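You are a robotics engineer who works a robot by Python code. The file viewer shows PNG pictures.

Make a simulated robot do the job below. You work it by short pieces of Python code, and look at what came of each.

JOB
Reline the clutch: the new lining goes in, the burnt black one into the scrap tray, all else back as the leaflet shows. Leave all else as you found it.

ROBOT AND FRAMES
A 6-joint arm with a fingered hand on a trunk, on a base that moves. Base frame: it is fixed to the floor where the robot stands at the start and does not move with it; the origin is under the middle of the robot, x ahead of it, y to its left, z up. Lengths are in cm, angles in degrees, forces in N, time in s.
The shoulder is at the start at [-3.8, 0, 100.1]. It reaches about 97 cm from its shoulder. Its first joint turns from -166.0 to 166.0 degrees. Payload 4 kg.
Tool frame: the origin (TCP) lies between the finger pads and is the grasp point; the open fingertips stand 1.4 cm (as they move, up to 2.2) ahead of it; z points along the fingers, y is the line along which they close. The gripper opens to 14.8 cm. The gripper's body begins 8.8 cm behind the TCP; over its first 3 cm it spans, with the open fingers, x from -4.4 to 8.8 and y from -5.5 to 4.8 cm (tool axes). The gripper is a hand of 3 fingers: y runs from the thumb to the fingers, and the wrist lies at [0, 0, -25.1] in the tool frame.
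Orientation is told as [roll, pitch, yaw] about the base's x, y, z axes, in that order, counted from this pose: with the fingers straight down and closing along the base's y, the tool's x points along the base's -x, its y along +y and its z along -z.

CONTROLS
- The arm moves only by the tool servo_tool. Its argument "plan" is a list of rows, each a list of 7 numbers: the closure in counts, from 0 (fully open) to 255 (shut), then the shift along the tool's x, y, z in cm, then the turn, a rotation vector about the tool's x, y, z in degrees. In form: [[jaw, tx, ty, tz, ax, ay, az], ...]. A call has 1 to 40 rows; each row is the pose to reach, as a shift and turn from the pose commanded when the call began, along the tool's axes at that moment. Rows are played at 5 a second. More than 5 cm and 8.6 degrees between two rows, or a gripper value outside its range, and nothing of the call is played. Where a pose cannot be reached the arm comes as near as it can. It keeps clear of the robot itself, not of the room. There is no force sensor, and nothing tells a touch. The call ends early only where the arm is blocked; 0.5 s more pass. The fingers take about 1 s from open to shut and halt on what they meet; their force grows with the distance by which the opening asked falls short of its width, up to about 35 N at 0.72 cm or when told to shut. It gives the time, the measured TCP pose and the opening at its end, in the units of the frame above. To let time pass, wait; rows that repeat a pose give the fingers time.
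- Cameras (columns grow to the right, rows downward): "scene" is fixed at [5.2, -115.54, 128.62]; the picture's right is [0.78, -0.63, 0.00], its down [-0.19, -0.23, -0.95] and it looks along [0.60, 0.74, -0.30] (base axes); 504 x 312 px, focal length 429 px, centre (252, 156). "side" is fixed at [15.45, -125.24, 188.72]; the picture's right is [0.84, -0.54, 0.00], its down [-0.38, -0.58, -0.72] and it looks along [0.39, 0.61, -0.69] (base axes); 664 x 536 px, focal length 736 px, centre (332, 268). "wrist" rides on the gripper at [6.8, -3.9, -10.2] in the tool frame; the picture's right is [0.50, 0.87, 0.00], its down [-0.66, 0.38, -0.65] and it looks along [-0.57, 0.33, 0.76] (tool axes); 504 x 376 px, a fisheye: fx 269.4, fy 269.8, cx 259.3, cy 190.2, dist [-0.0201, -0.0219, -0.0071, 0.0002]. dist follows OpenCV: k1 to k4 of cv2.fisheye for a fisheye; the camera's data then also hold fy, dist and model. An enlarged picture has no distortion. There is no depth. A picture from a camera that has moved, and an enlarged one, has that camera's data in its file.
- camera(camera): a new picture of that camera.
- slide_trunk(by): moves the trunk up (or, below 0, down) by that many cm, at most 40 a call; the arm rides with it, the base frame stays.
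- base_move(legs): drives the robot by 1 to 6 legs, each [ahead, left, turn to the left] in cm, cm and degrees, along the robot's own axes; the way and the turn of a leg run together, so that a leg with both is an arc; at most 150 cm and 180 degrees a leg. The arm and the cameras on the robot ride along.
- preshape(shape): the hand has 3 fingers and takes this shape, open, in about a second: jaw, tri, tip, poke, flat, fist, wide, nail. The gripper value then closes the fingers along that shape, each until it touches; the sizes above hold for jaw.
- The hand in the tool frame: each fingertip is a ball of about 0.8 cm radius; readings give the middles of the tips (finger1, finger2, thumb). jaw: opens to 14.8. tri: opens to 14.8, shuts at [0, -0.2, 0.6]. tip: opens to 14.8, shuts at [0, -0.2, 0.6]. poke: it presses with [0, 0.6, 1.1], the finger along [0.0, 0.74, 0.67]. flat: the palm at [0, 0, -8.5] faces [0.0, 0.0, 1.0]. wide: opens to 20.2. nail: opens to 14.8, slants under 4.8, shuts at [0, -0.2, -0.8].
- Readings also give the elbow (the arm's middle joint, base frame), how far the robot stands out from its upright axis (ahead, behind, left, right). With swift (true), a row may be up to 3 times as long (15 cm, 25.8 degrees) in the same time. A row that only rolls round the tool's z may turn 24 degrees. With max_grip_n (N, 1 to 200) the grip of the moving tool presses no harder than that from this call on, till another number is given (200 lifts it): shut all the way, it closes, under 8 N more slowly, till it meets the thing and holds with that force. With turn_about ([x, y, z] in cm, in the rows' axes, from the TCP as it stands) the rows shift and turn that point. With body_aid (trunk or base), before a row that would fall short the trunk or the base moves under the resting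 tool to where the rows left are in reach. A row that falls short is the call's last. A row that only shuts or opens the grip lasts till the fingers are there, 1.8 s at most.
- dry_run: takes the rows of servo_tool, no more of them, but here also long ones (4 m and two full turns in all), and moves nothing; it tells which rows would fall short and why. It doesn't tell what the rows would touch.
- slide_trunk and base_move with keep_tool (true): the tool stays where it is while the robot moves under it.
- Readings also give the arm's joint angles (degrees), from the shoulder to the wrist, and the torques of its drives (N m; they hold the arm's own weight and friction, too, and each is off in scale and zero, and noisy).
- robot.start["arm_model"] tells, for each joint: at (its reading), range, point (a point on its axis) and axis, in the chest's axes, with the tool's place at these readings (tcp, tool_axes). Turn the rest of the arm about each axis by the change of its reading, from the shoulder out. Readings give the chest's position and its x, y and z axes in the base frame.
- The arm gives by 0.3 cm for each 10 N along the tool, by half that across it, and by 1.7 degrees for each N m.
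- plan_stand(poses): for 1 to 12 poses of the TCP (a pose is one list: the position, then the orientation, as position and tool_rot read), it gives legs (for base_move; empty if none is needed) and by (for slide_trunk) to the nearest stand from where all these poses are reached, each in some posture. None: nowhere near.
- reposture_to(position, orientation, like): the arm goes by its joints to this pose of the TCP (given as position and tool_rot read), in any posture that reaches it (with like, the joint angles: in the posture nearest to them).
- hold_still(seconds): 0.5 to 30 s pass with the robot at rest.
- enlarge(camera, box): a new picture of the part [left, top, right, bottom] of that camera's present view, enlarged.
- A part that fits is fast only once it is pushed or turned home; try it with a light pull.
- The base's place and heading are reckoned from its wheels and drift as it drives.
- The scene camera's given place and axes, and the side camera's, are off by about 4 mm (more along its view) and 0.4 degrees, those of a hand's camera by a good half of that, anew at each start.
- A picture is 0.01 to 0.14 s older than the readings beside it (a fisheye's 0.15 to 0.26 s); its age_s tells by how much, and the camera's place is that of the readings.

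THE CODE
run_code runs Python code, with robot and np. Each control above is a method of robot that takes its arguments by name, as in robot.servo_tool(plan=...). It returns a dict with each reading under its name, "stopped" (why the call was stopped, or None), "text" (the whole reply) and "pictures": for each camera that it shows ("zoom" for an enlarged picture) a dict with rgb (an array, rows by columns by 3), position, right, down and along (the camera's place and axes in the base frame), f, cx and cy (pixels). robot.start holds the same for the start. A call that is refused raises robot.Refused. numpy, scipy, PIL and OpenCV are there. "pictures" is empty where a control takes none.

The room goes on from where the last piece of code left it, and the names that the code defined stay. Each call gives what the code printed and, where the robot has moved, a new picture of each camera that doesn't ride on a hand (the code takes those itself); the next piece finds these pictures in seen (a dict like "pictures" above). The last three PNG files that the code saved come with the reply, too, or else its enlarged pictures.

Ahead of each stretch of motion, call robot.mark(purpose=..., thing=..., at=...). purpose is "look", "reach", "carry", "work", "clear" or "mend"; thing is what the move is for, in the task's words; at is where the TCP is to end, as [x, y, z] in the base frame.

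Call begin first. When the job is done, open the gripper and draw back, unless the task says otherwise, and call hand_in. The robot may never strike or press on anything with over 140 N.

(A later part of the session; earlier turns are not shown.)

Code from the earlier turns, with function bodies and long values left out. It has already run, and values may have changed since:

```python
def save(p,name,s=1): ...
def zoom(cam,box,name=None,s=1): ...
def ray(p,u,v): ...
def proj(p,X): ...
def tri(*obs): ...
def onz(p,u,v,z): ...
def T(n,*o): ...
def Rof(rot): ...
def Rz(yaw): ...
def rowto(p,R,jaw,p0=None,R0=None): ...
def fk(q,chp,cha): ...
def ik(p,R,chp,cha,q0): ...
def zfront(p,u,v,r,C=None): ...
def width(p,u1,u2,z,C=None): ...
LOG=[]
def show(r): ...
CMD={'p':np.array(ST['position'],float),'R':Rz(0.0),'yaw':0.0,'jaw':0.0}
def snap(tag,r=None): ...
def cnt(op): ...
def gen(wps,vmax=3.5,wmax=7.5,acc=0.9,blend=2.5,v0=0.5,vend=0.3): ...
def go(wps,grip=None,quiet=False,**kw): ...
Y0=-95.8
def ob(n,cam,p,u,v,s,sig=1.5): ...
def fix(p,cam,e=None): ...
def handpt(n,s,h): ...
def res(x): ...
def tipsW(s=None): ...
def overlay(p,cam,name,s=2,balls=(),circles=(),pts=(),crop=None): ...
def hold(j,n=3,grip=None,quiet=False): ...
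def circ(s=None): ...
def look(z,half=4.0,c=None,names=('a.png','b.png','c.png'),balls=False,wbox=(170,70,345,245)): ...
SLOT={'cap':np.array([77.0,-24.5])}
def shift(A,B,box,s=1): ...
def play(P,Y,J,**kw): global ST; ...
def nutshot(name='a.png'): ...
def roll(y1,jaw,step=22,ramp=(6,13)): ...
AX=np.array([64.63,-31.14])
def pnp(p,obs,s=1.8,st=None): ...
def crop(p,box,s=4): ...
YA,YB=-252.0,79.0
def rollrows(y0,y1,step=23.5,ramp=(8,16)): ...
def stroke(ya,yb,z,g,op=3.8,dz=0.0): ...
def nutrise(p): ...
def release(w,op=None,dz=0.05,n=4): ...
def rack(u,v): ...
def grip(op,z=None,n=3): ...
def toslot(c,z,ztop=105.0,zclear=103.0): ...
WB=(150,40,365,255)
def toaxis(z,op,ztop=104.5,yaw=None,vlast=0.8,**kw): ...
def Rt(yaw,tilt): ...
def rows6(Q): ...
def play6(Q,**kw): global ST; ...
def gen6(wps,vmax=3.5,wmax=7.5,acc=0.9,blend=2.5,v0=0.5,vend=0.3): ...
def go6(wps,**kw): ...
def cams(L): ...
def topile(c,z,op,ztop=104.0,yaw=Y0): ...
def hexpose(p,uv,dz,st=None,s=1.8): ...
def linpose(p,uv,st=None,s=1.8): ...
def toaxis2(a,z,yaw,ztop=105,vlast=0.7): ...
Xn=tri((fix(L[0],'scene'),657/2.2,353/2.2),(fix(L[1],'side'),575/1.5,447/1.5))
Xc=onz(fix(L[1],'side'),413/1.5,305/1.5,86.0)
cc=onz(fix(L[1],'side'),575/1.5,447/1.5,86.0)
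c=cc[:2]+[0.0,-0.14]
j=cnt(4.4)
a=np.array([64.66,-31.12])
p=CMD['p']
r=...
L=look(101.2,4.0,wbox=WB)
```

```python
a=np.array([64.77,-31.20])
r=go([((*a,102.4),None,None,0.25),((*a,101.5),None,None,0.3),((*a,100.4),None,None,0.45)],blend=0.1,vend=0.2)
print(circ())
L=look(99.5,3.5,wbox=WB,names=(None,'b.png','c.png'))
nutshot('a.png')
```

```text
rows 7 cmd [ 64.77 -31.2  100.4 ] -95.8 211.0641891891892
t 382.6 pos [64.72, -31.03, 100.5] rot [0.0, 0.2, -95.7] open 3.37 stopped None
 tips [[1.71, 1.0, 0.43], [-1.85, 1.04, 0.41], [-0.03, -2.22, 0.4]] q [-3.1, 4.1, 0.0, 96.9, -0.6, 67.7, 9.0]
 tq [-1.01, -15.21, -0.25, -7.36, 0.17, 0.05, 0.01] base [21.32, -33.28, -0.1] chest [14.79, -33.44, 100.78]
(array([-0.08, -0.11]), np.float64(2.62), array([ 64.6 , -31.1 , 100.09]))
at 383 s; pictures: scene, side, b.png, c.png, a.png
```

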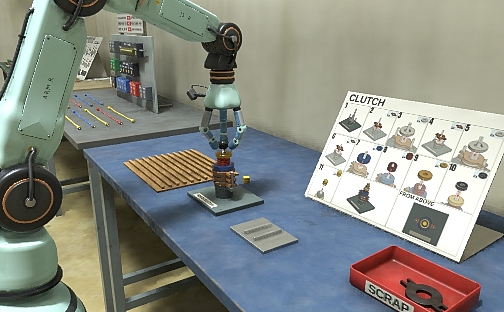

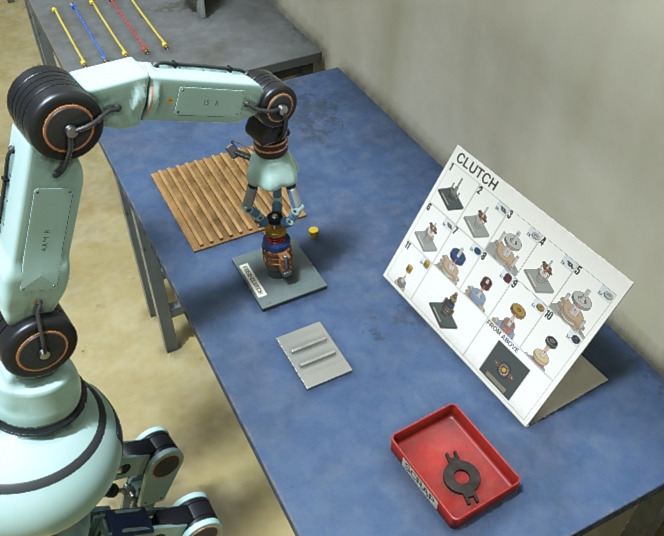

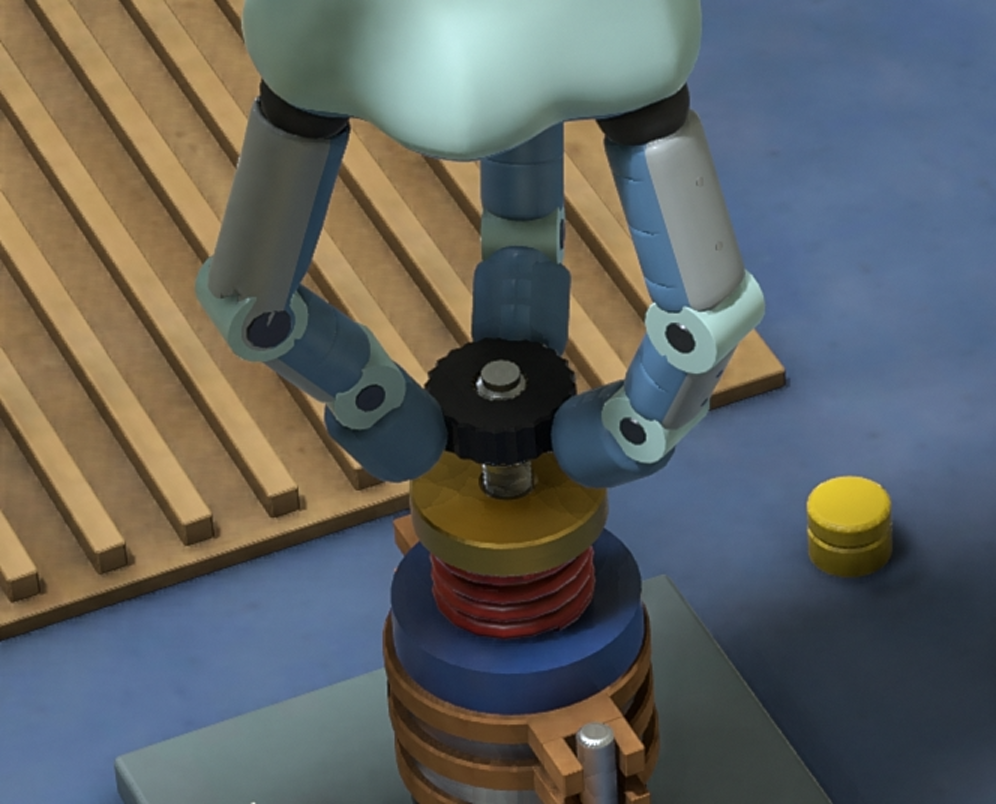

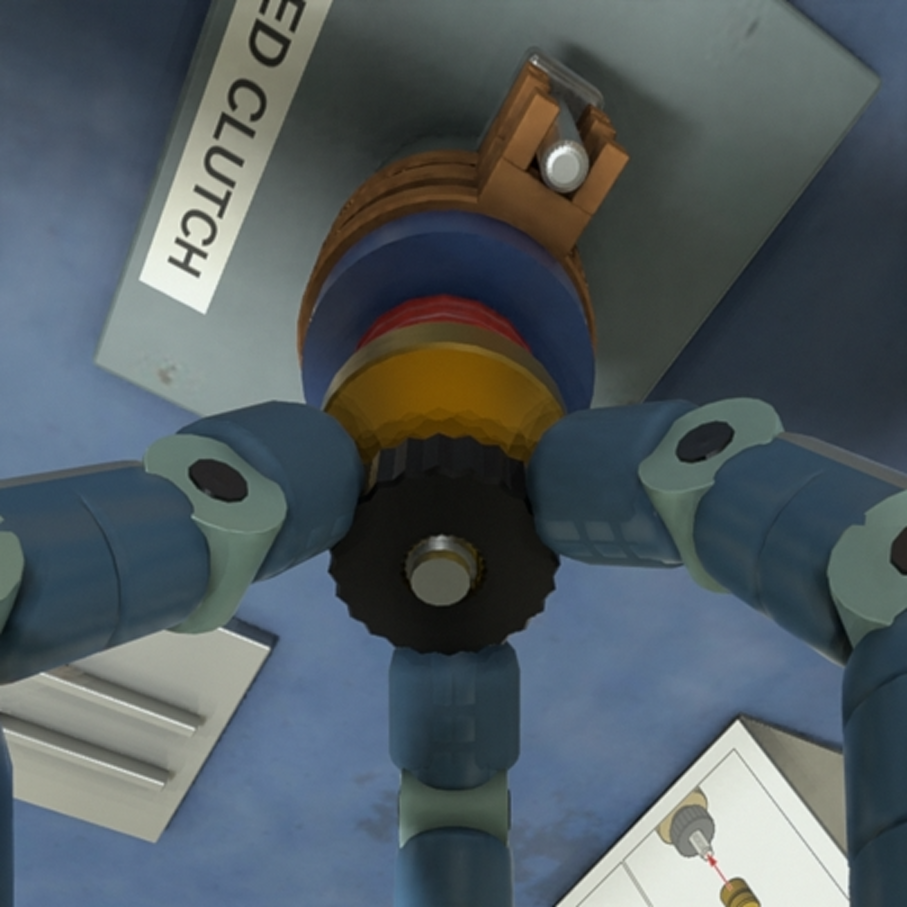

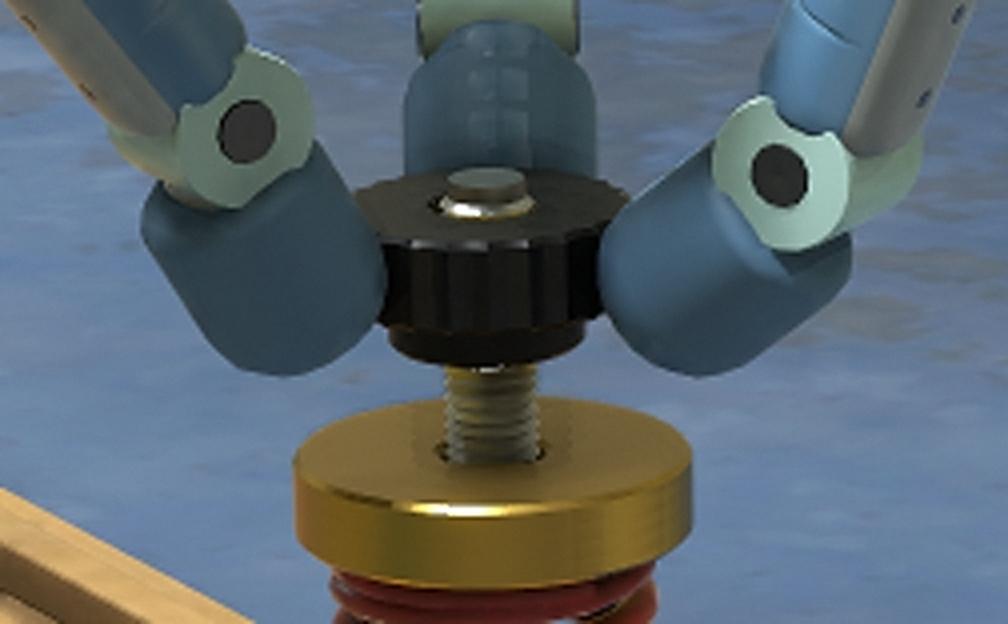

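```python
o=np.array([0.11,-0.08]); a=AX+o
r=go([((*a,99.76),None,None,0.3)],vend=0.12)
robot.mark(purpose="work",thing="knurled nut",at=[*AX,99.7])
Ys=rollrows(CMD['yaw'],YA,step=18,ramp=(5,11)); P=[]
for y in Ys:
    t=np.radians(y-Y0); oo=np.array([[np.cos(t),-np.sin(t)],[np.sin(t),np.cos(t)]])@o
    P.append(np.r_[AX+oo,99.76+(y-Y0)/360*0.15])
r=play(P,Ys,[CMD['jaw']]*len(Ys)); show(r); print(circ())
L=look(99.0,3.5,wbox=WB,names=(None,'b.png','c.png'))
nutshot('a.png')
```

```text
rows 3 cmd [ 64.74 -31.22  99.76] -95.8 211.0641891891892
t 383.4 pos [64.85, -31.13, 99.85] rot [0.0, 0.1, -95.6] open 3.37 stopped None
 tips [[1.69, 1.09, 0.45], [-1.85, 1.04, 0.41], [-0.03, -2.22, 0.4]] q [-3.1, 4.3, 0.0, 97.7, -0.6, 66.7, 9.0]
 tq [-0.48, -14.05, -0.18, -6.94, 0.34, 0.02, 0.02] base [21.33, -33.28, -0.1] chest [14.79, -33.47, 100.79]
t 386.0 pos [64.35, -30.94, 99.86] rot [-0.1, -0.1, 108.2] open 3.31 stopped None
 tips [[1.82, 1.18, 0.33], [-1.67, 1.16, 0.4], [-0.04, -2.15, 0.54]] q [-3.2, 4.0, 0.0, 98.3, -0.7, 66.4, 165.5]
 tq [-0.69, -15.43, -0.08, -7.09, 0.0, 0.02, 0.06] base [21.33, -33.28, -0.1] chest [14.78, -33.44, 100.78]
(array([ 0.08, -0.03]), np.float64(2.64), array([ 64.41, -31.01,  99.44]))
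at 386 s; pictures: scene, side, b.png, c.png, a.png
```

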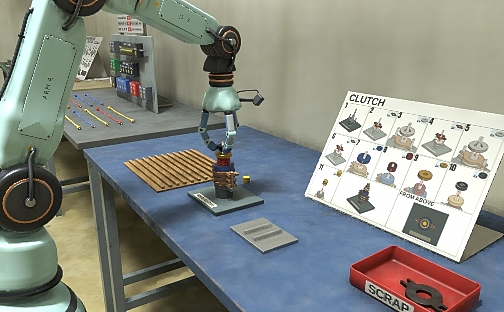

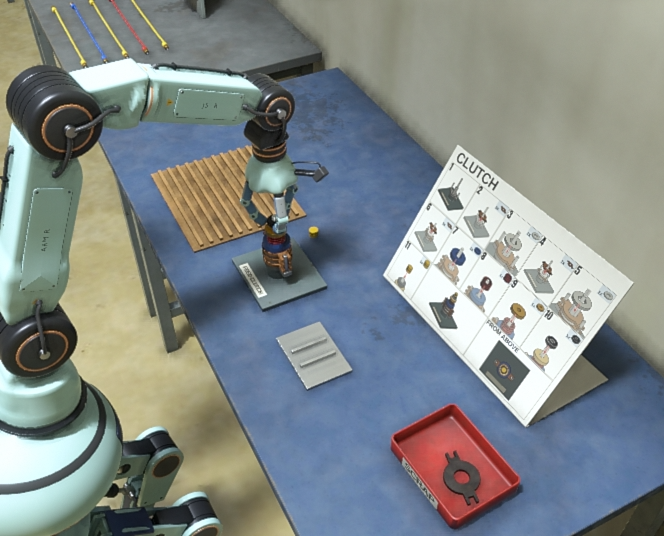

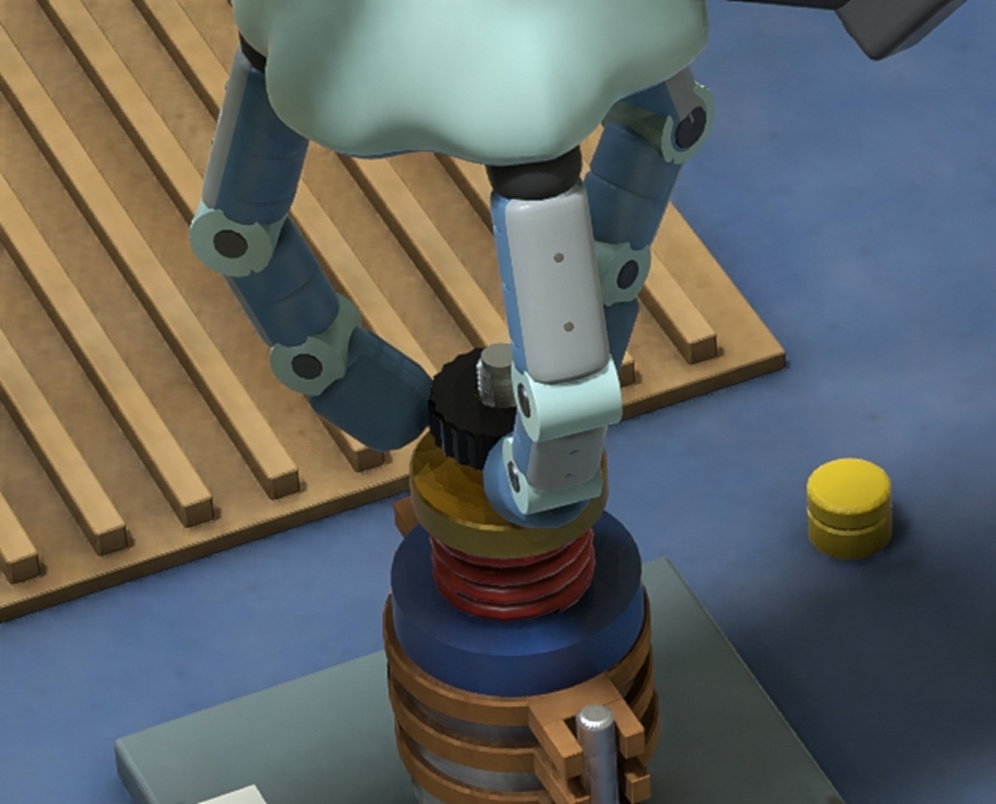

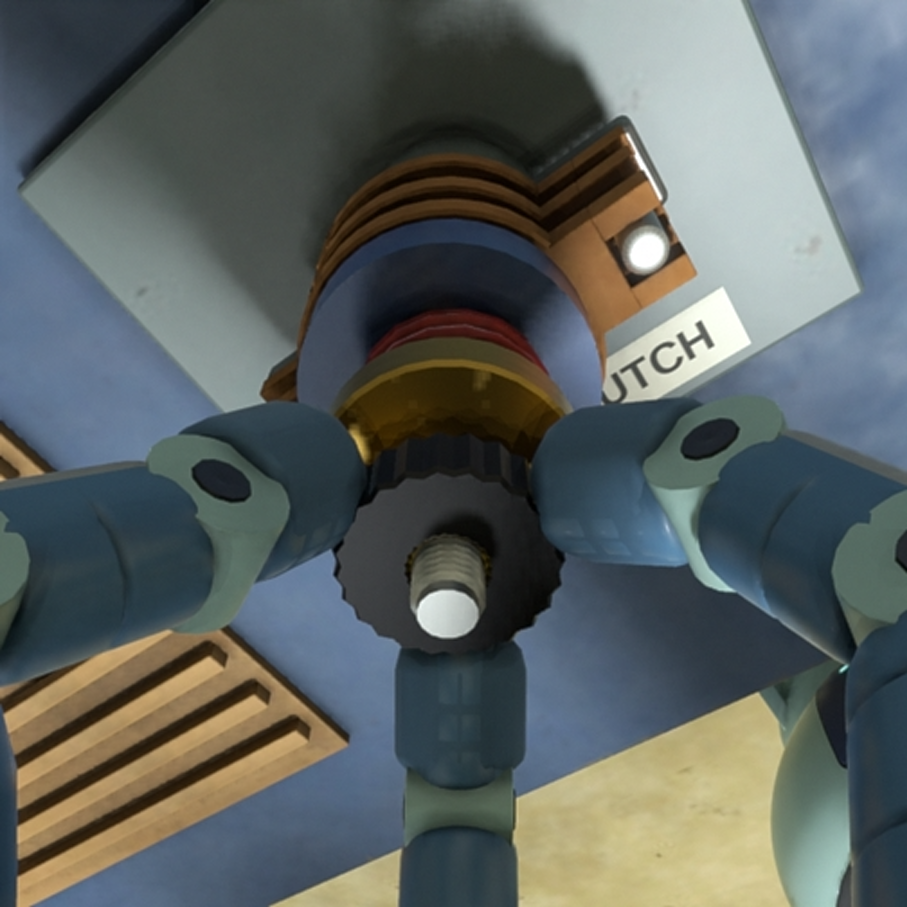

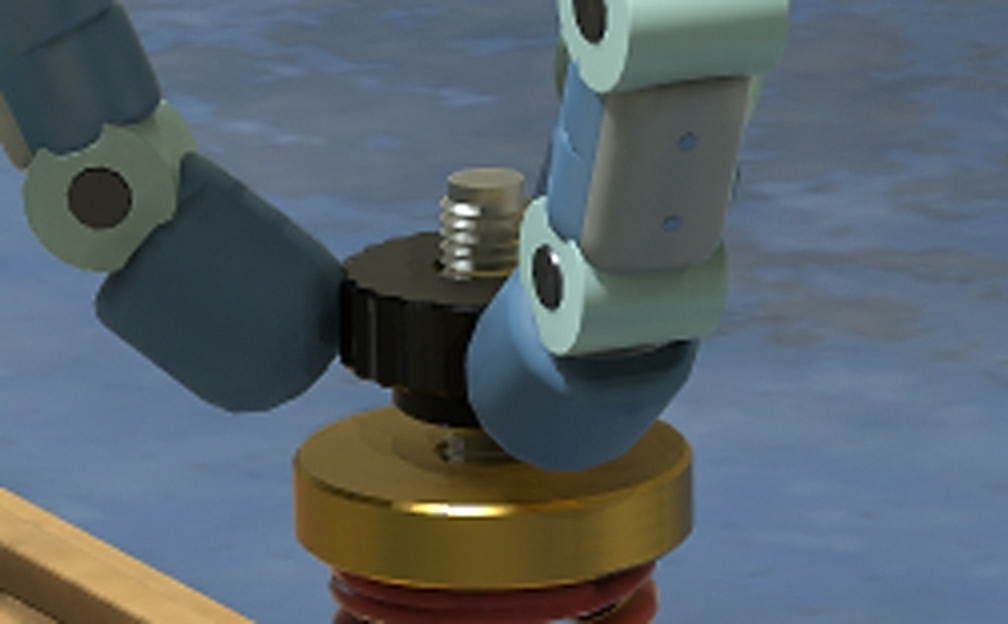

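```python
def tstroke(z0,g,ya=YB,yb=YA,op=3.8,**kw):
    p0=CMD['p'].copy(); p1=np.r_[AX,z0]; y0=CMD['yaw']
    P=[p0,p1]; Y=[y0,y0]; J=[cnt(op)]*2
    b=rollrows(y0,ya); P+=[p1]*len(b); Y+=b; J+=[cnt(op)]*len(b)
    P+=[p1]*2; Y+=[ya]*2; J+=[cnt(g)]*2
    f=rollrows(ya,yb); P+=[p1+[0,0,(y-ya)/360*0.15] for y in f]; Y+=f; J+=[cnt(g)]*len(f)
    print(len(P),'rows')
    return play(P,Y,J,**kw)
robot.mark(purpose="work",thing="knurled nut",at=[*AX,99.65])
r=tstroke(99.8,2.55,op=3.9); show(r); print(circ())
L=look(99.0,3.5,wbox=WB,names=(None,None,'c.png'))
nutshot('a.png')
```

```text
38 rows
t 395.2 pos [64.55, -31.06, 99.68] rot [0.0, 0.0, 108.2] open 2.79 stopped None
 tips [[1.93, 0.99, 0.62], [-1.72, 0.98, 0.46], [-0.06, -2.09, 0.61]] q [-3.2, 4.2, 0.0, 98.3, -0.8, 66.3, 165.5]
 tq [-1.05, -15.23, -0.37, -7.01, 0.04, -0.18, 0.03] base [21.32, -33.28, -0.1] chest [14.78, -33.45, 100.78]
(array([ 0.11, -0.02]), np.float64(2.56), array([ 64.6 , -31.16,  99.12]))
at 395 s; pictures: scene, side, c.png, a.png
```

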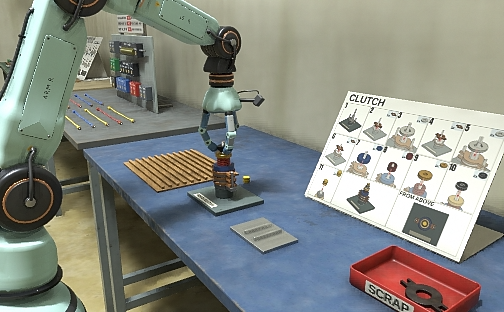

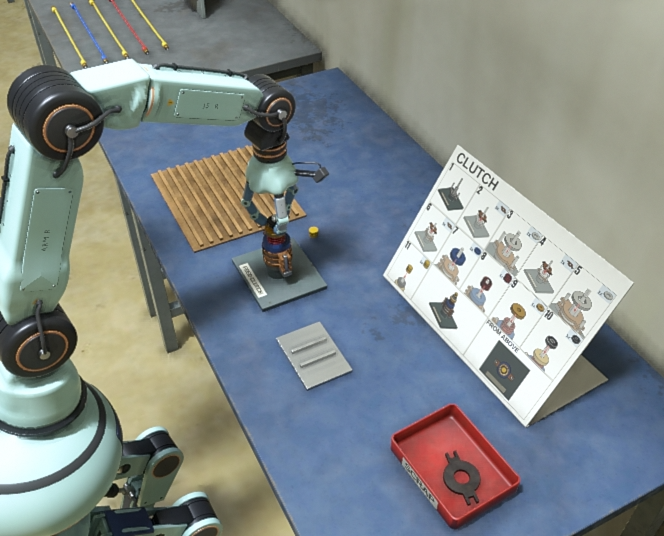

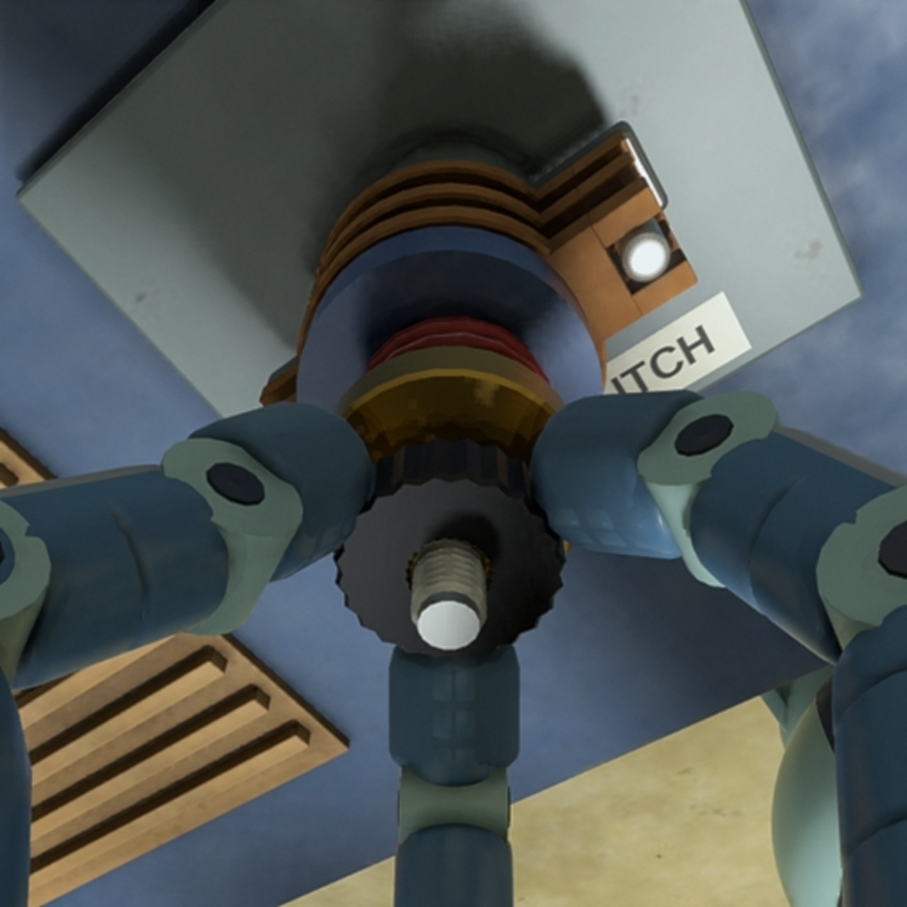

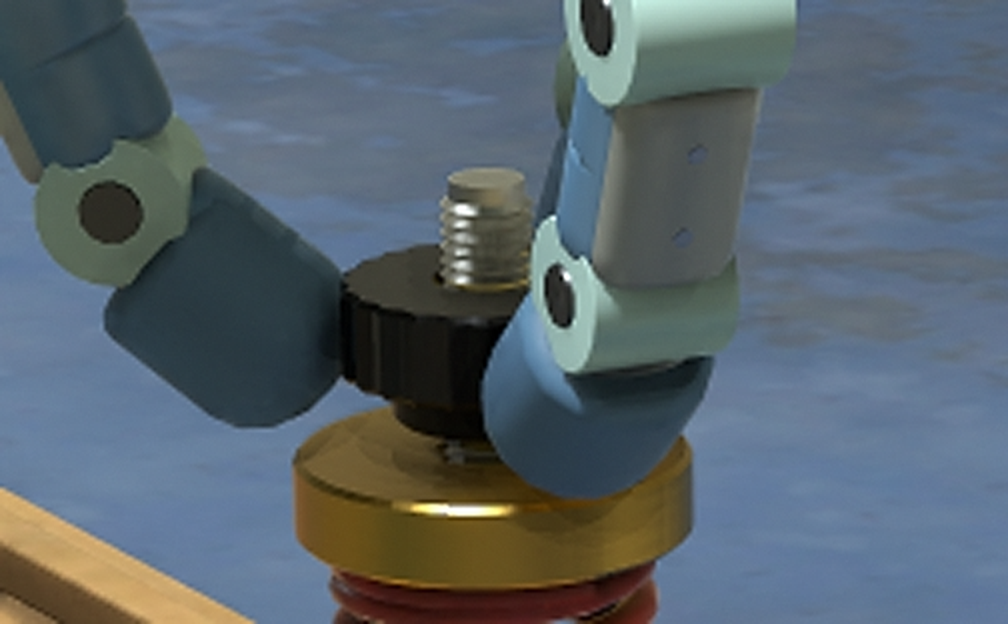

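```python
robot.mark(purpose="work",thing="knurled nut",at=[*AX,99.42])
r=tstroke(99.69,2.55,op=3.9); show(r); print(circ())
nutshot('b.png')
r=tstroke(99.56,2.55,op=3.9); show(r); print(circ())
L=look(99.0,3.5,wbox=WB,names=(None,None,'c.png'))
nutshot('a.png')
```

```text
38 rows
t 404.6 pos [64.55, -31.11, 99.5] rot [-0.1, -0.1, 107.9] open 2.93 stopped None
 tips [[1.75, 1.13, 0.55], [-1.72, 0.98, 0.46], [-0.03, -2.11, 0.53]] q [-3.1, 4.4, 0.0, 98.2, -0.6, 66.2, 165.5]
 tq [-2.68, -16.24, -0.44, -8.45, 0.93, 0.03, 0.09] base [21.32, -33.28, -0.1] chest [14.79, -33.49, 100.78]
(array([ 0.06, -0.05]), np.float64(2.52), array([ 64.62, -31.15,  98.99]))
38 rows
t 413.9 pos [64.57, -31.03, 99.36] rot [0.0, -0.2, 108.0] open 2.73 stopped None
 tips [[1.84, 1.01, 0.56], [-1.71, 1.04, 0.47], [-0.02, -2.13, 0.57]] q [-3.2, 4.4, 0.0, 98.4, -0.5, 66.0, 165.5]
 tq [-0.51, -15.09, -0.15, -7.99, -0.07, 0.14, 0.05] base [21.33, -33.28, -0.1] chest [14.78, -33.44, 100.78]
(array([ 0.06, -0.05]), np.float64(2.55), array([ 64.64, -31.06,  98.83]))
at 414 s; pictures: scene, side, b.png, c.png, a.png
```

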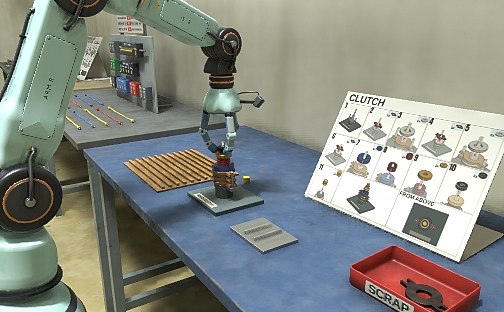

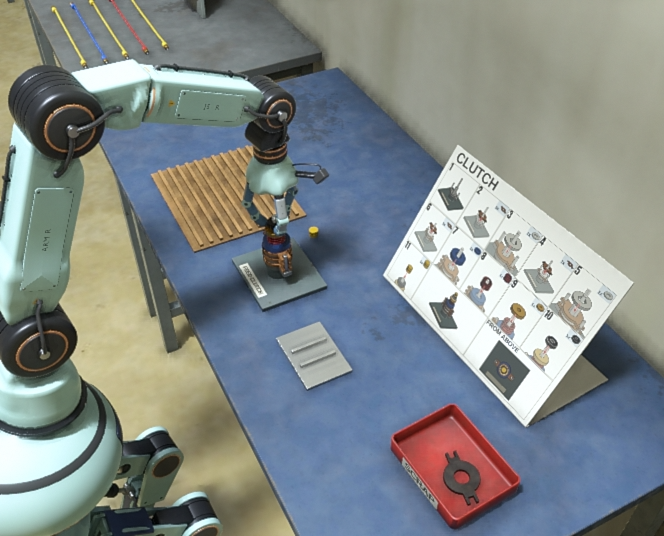

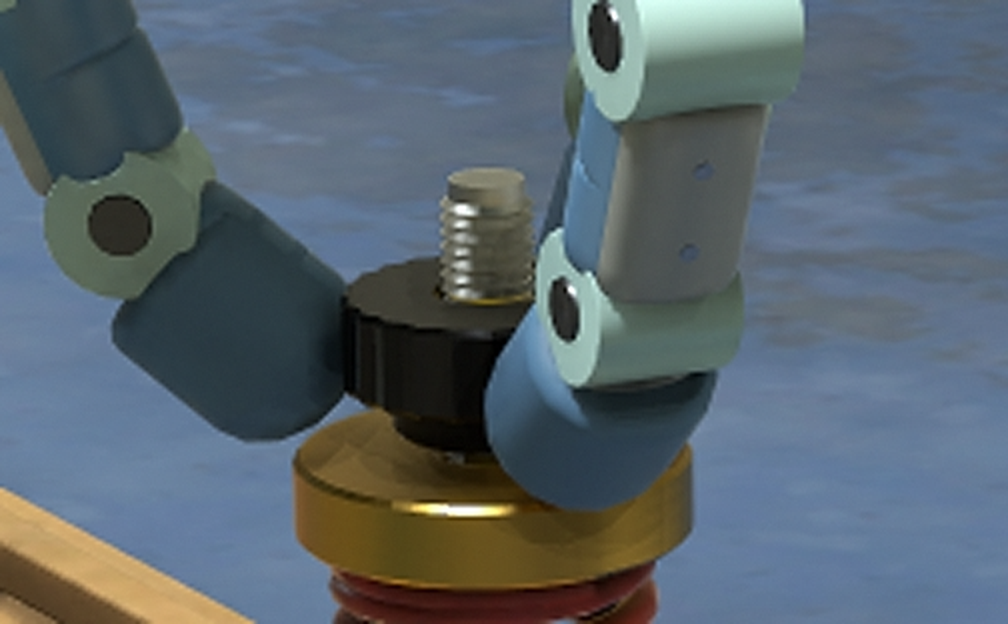

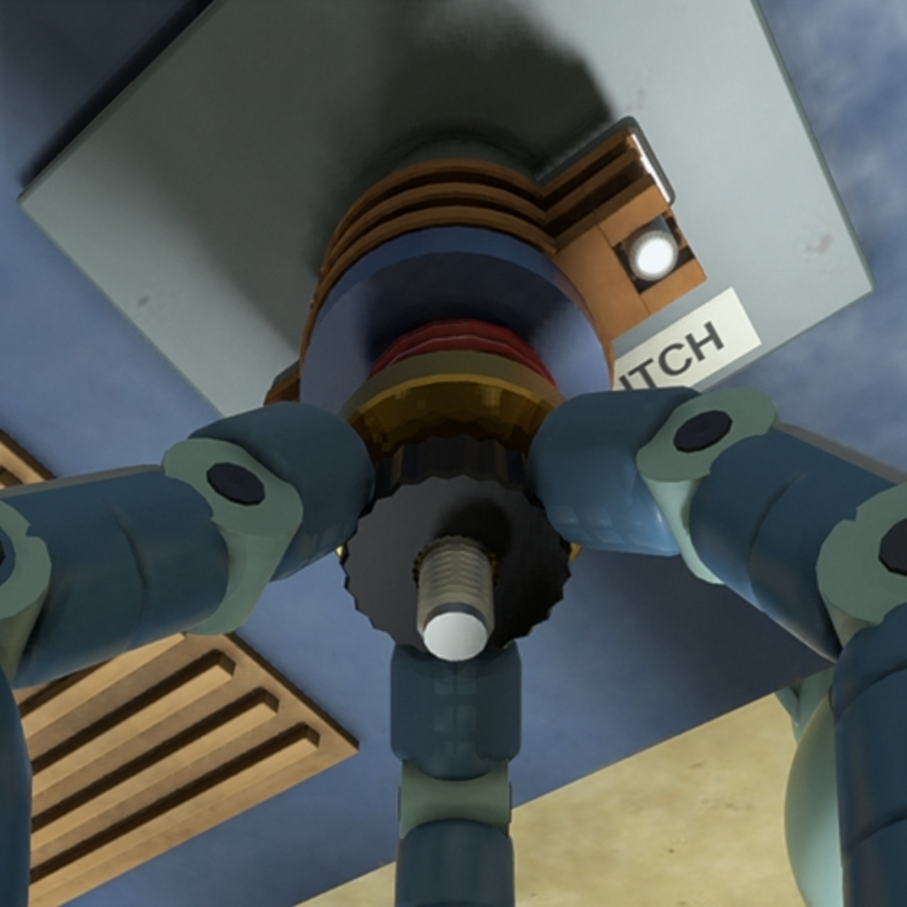

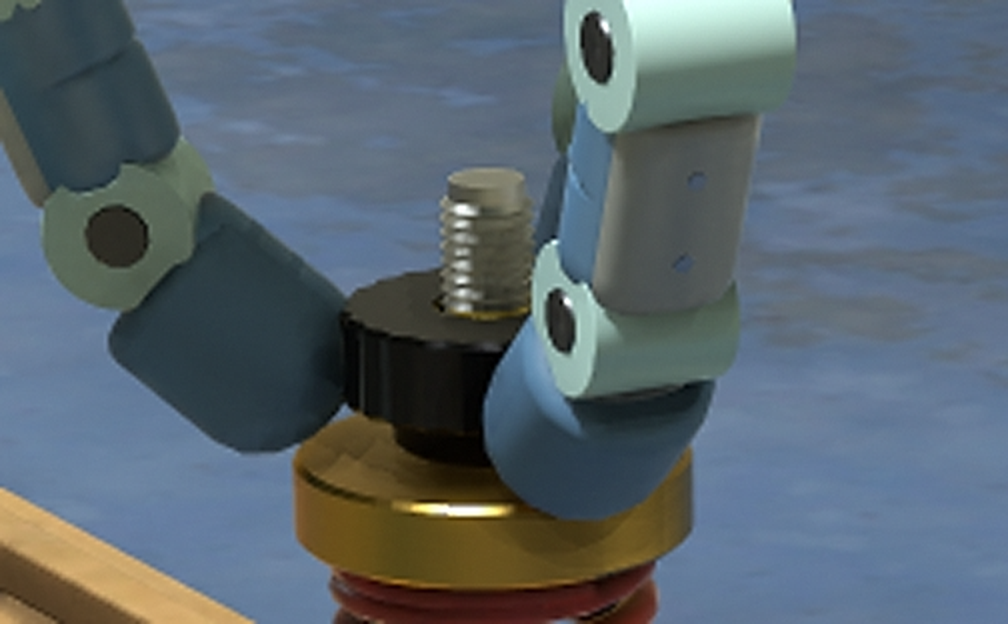

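```python
robot.mark(purpose="work",thing="knurled nut",at=[*AX,99.33])
r=tstroke(99.47,2.5,op=3.9,max_grip_n=25); show(r); print(circ())
L=look(99.0,3.5,wbox=WB,names=(None,None,'c.png'))
pn=nutshot('a.png')
```

```text
38 rows
t 423.4 pos [64.41, -30.89, 99.18] rot [0.2, 0.0, 108.3] open 2.98 stopped None
 tips [[1.83, 0.91, 0.48], [-1.58, 1.12, 0.5], [0.07, -1.94, 0.51]] q [-3.3, 4.4, 0.0, 98.6, -0.8, 65.8, 165.4]
 tq [-1.25, -15.73, -0.29, -8.19, 0.33, -0.57, 0.1] base [21.32, -33.28, -0.1] chest [14.76, -33.46, 100.78]
(array([0.06, 0.03]), np.float64(2.34), array([ 64.4 , -30.96,  98.68]))
at 423 s; pictures: scene, side, c.png, a.png
```

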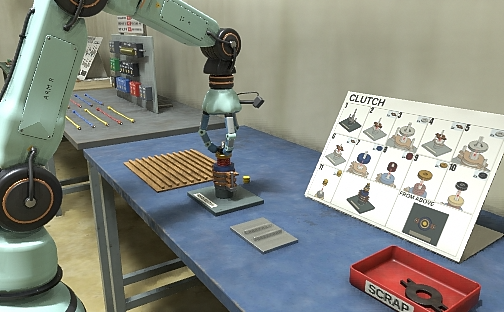

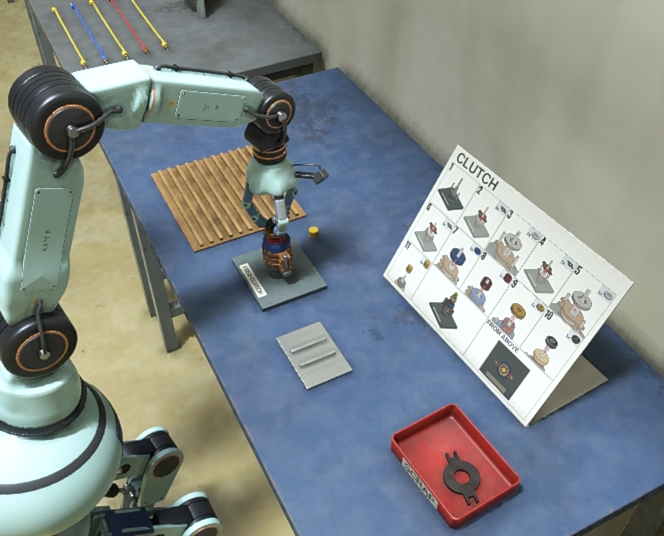

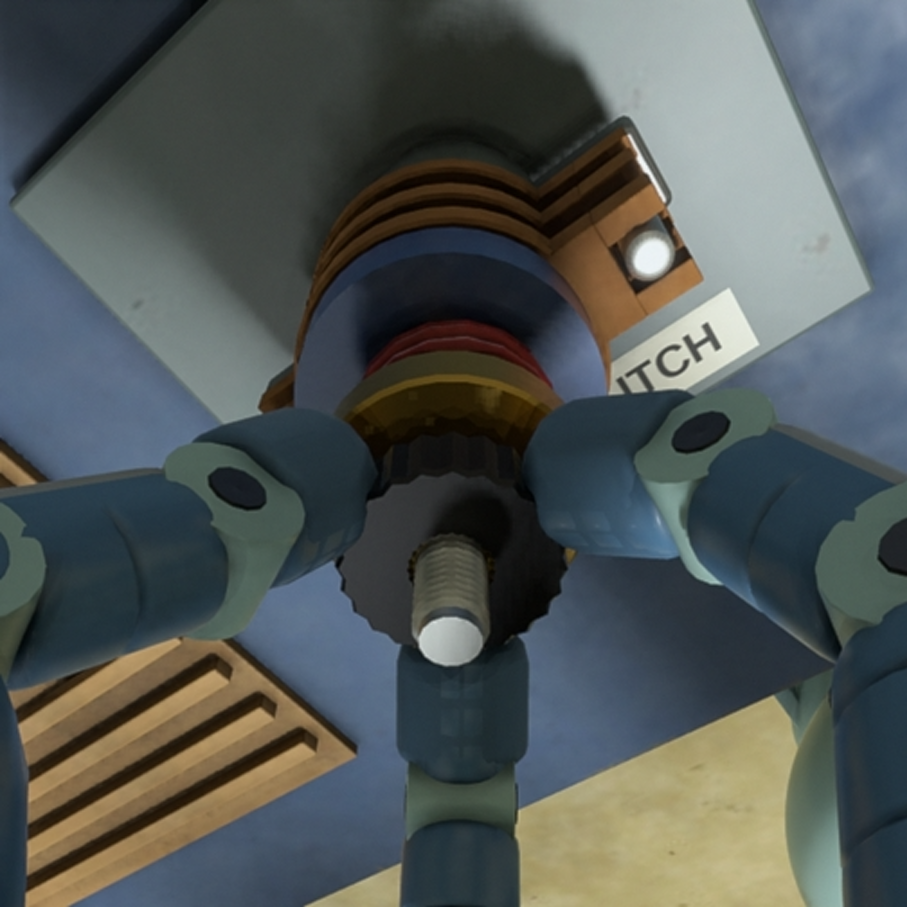

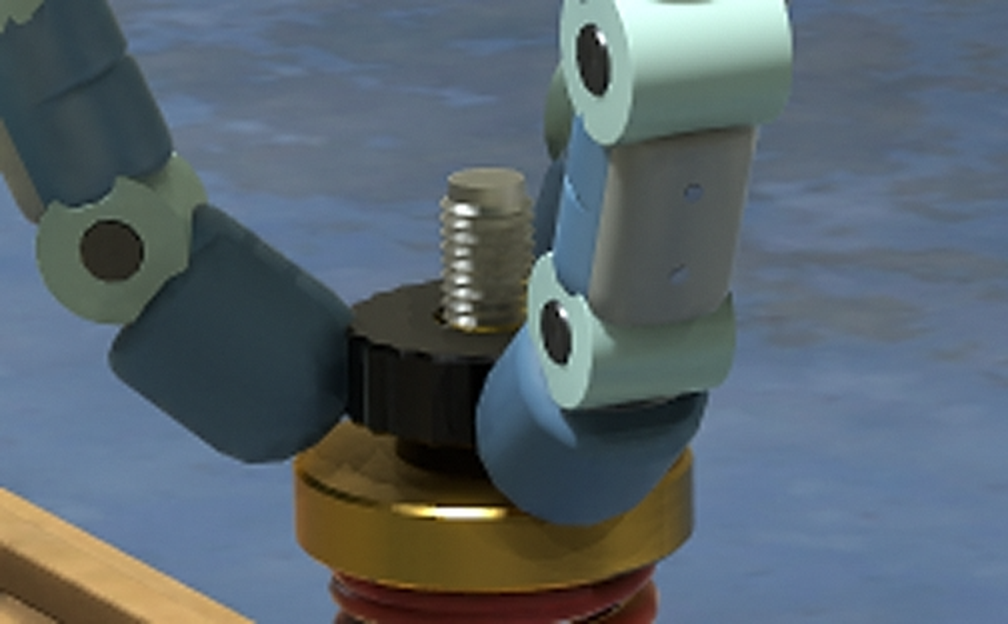

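```python
robot.mark(purpose="work",thing="knurled nut",at=[*AX,99.36])
YE=Y0-120
NB=(205,105,305,205)
p0=CMD['p'].copy(); p1=np.r_[AX,99.38]; y0=CMD['yaw']; ya=YE+75
b=rollrows(y0,ya)
r=play([p0,p1]+[p1]*len(b)+[p1]*3,[y0,y0]+b+[ya]*3,[cnt(3.9)]*(2+len(b))+[cnt(2.5)]*3); show(r)
w0=zoom('wrist',list(NB)); n0=nutshot('a.png')
Ys=[ya-5,ya-14,ya-24,ya-33,ya-37.5]
r=play([p1]*5,Ys,[cnt(2.5)]*5); show(r)
w1=zoom('wrist',list(NB)); n1=nutshot('a.png')
from PIL import Image
def gam(a,g=0.55): return (255*(a/255.)**g).astype(np.uint8)
im=np.hstack([gam(w0['rgb']),gam(w1['rgb'])]); Image.fromarray(im).resize((int(im.shape[1]*1.5),int(im.shape[0]*1.5)),Image.LANCZOS).save('b.png')
```

```text
t 428.6 pos [64.65, -30.74, 99.41] rot [-0.1, -0.3, -140.8] open 3.01 stopped None
 tips [[1.76, 0.93, 0.36], [-1.99, 1.19, 0.52], [0.02, -1.91, 0.4]] q [-3.3, 4.6, 0.0, 98.2, -0.7, 66.1, 54.5]
 tq [-0.31, -17.61, -0.07, -8.51, 0.05, -0.15, 0.07] base [21.33, -33.28, -0.1] chest [14.81, -33.44, 100.78]
t 430.1 pos [64.57, -30.97, 99.39] rot [0.1, 0.0, -177.8] open 2.96 stopped None
 tips [[1.81, 0.83, 0.43], [-1.7, 1.2, 0.46], [0.02, -1.91, 0.4]] q [-3.3, 4.3, 0.0, 98.6, -0.8, 65.8, 91.6]
 tq [-0.08, -18.41, -0.49, -7.73, -0.07, 0.96, 0.25] base [21.33, -33.28, -0.1] chest [14.88, -33.34, 100.61]
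at 430 s; pictures: scene, side, a.png, b.png
```

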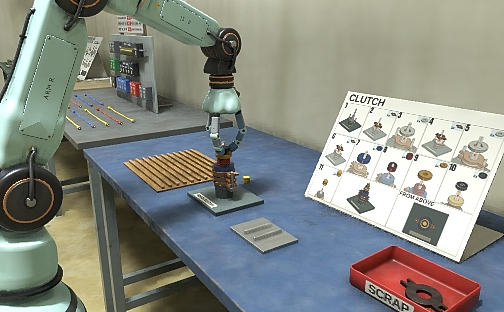

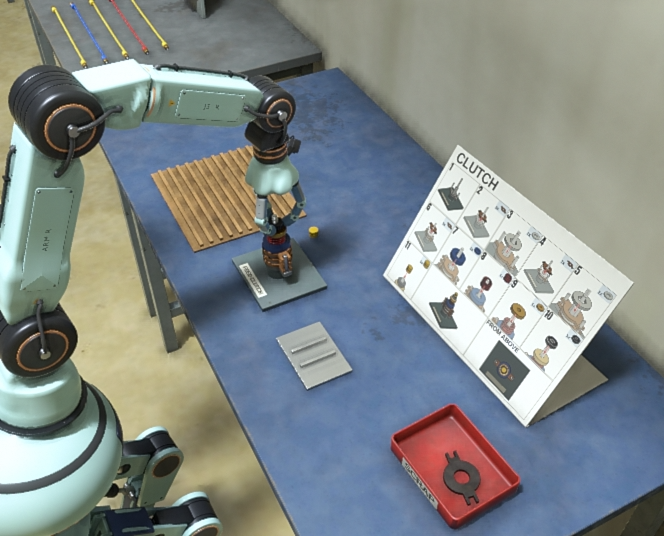

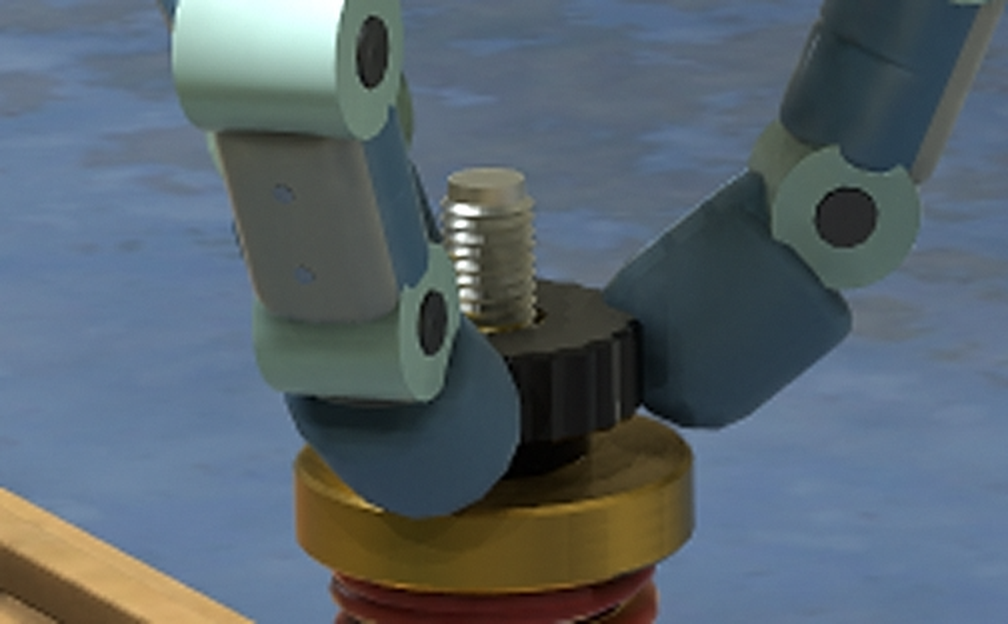

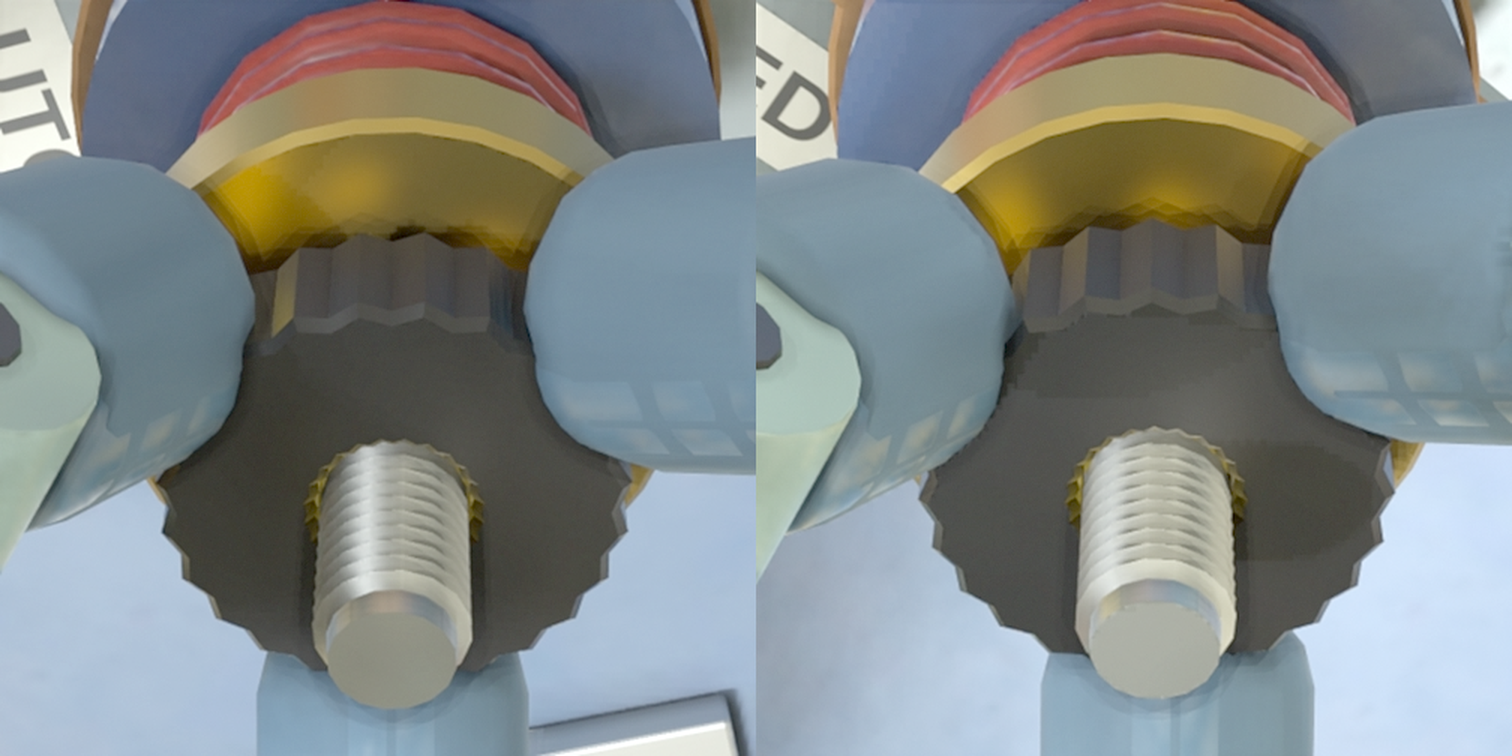

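```python
robot.mark(purpose="clear",thing="knurled nut",at=[*AX,104])
p=CMD['p'].copy()
r=play([p,p+[0,0,0.05]],[CMD['yaw']]*2,[cnt(3.5),cnt(4.0)])
c=np.array([77.08,-24.55])
robot.mark(purpose="reach",thing="yellow cap",at=[*c,86.52])
j=cnt(3.6)
r=go([((*p[:2],101.5),None,None),((*p[:2],104.5),None,None),((*c,104.5),YE,j),((*c,88.0),YE,j),((*c,86.55),YE,j,0.7)],blend=4)
L=look(86.0,4.0,c=c,wbox=WB,names=(None,'b.png','c.png'))
pn2=nutshot('a.png')
```

```text
rows 19 cmd [ 77.08 -24.55  86.55] -215.8 192.972972972973
t 436.2 pos [77.04, -24.46, 86.59] rot [0.1, -0.1, 144.3] open 3.6 stopped None
 tips [[2.26, 1.32, 0.6], [-2.22, 1.29, 0.62], [-0.02, -2.5, 0.56]] q [-9.0, 31.2, 0.0, 76.8, -2.1, 61.0, 135.7]
 tq [-1.14, -22.79, -0.07, -6.42, 0.0, 0.09, 0.06] base [21.33, -33.28, -0.1] chest [14.87, -33.36, 100.73]
at 436 s; pictures: scene, side, b.png, c.png, a.png
```

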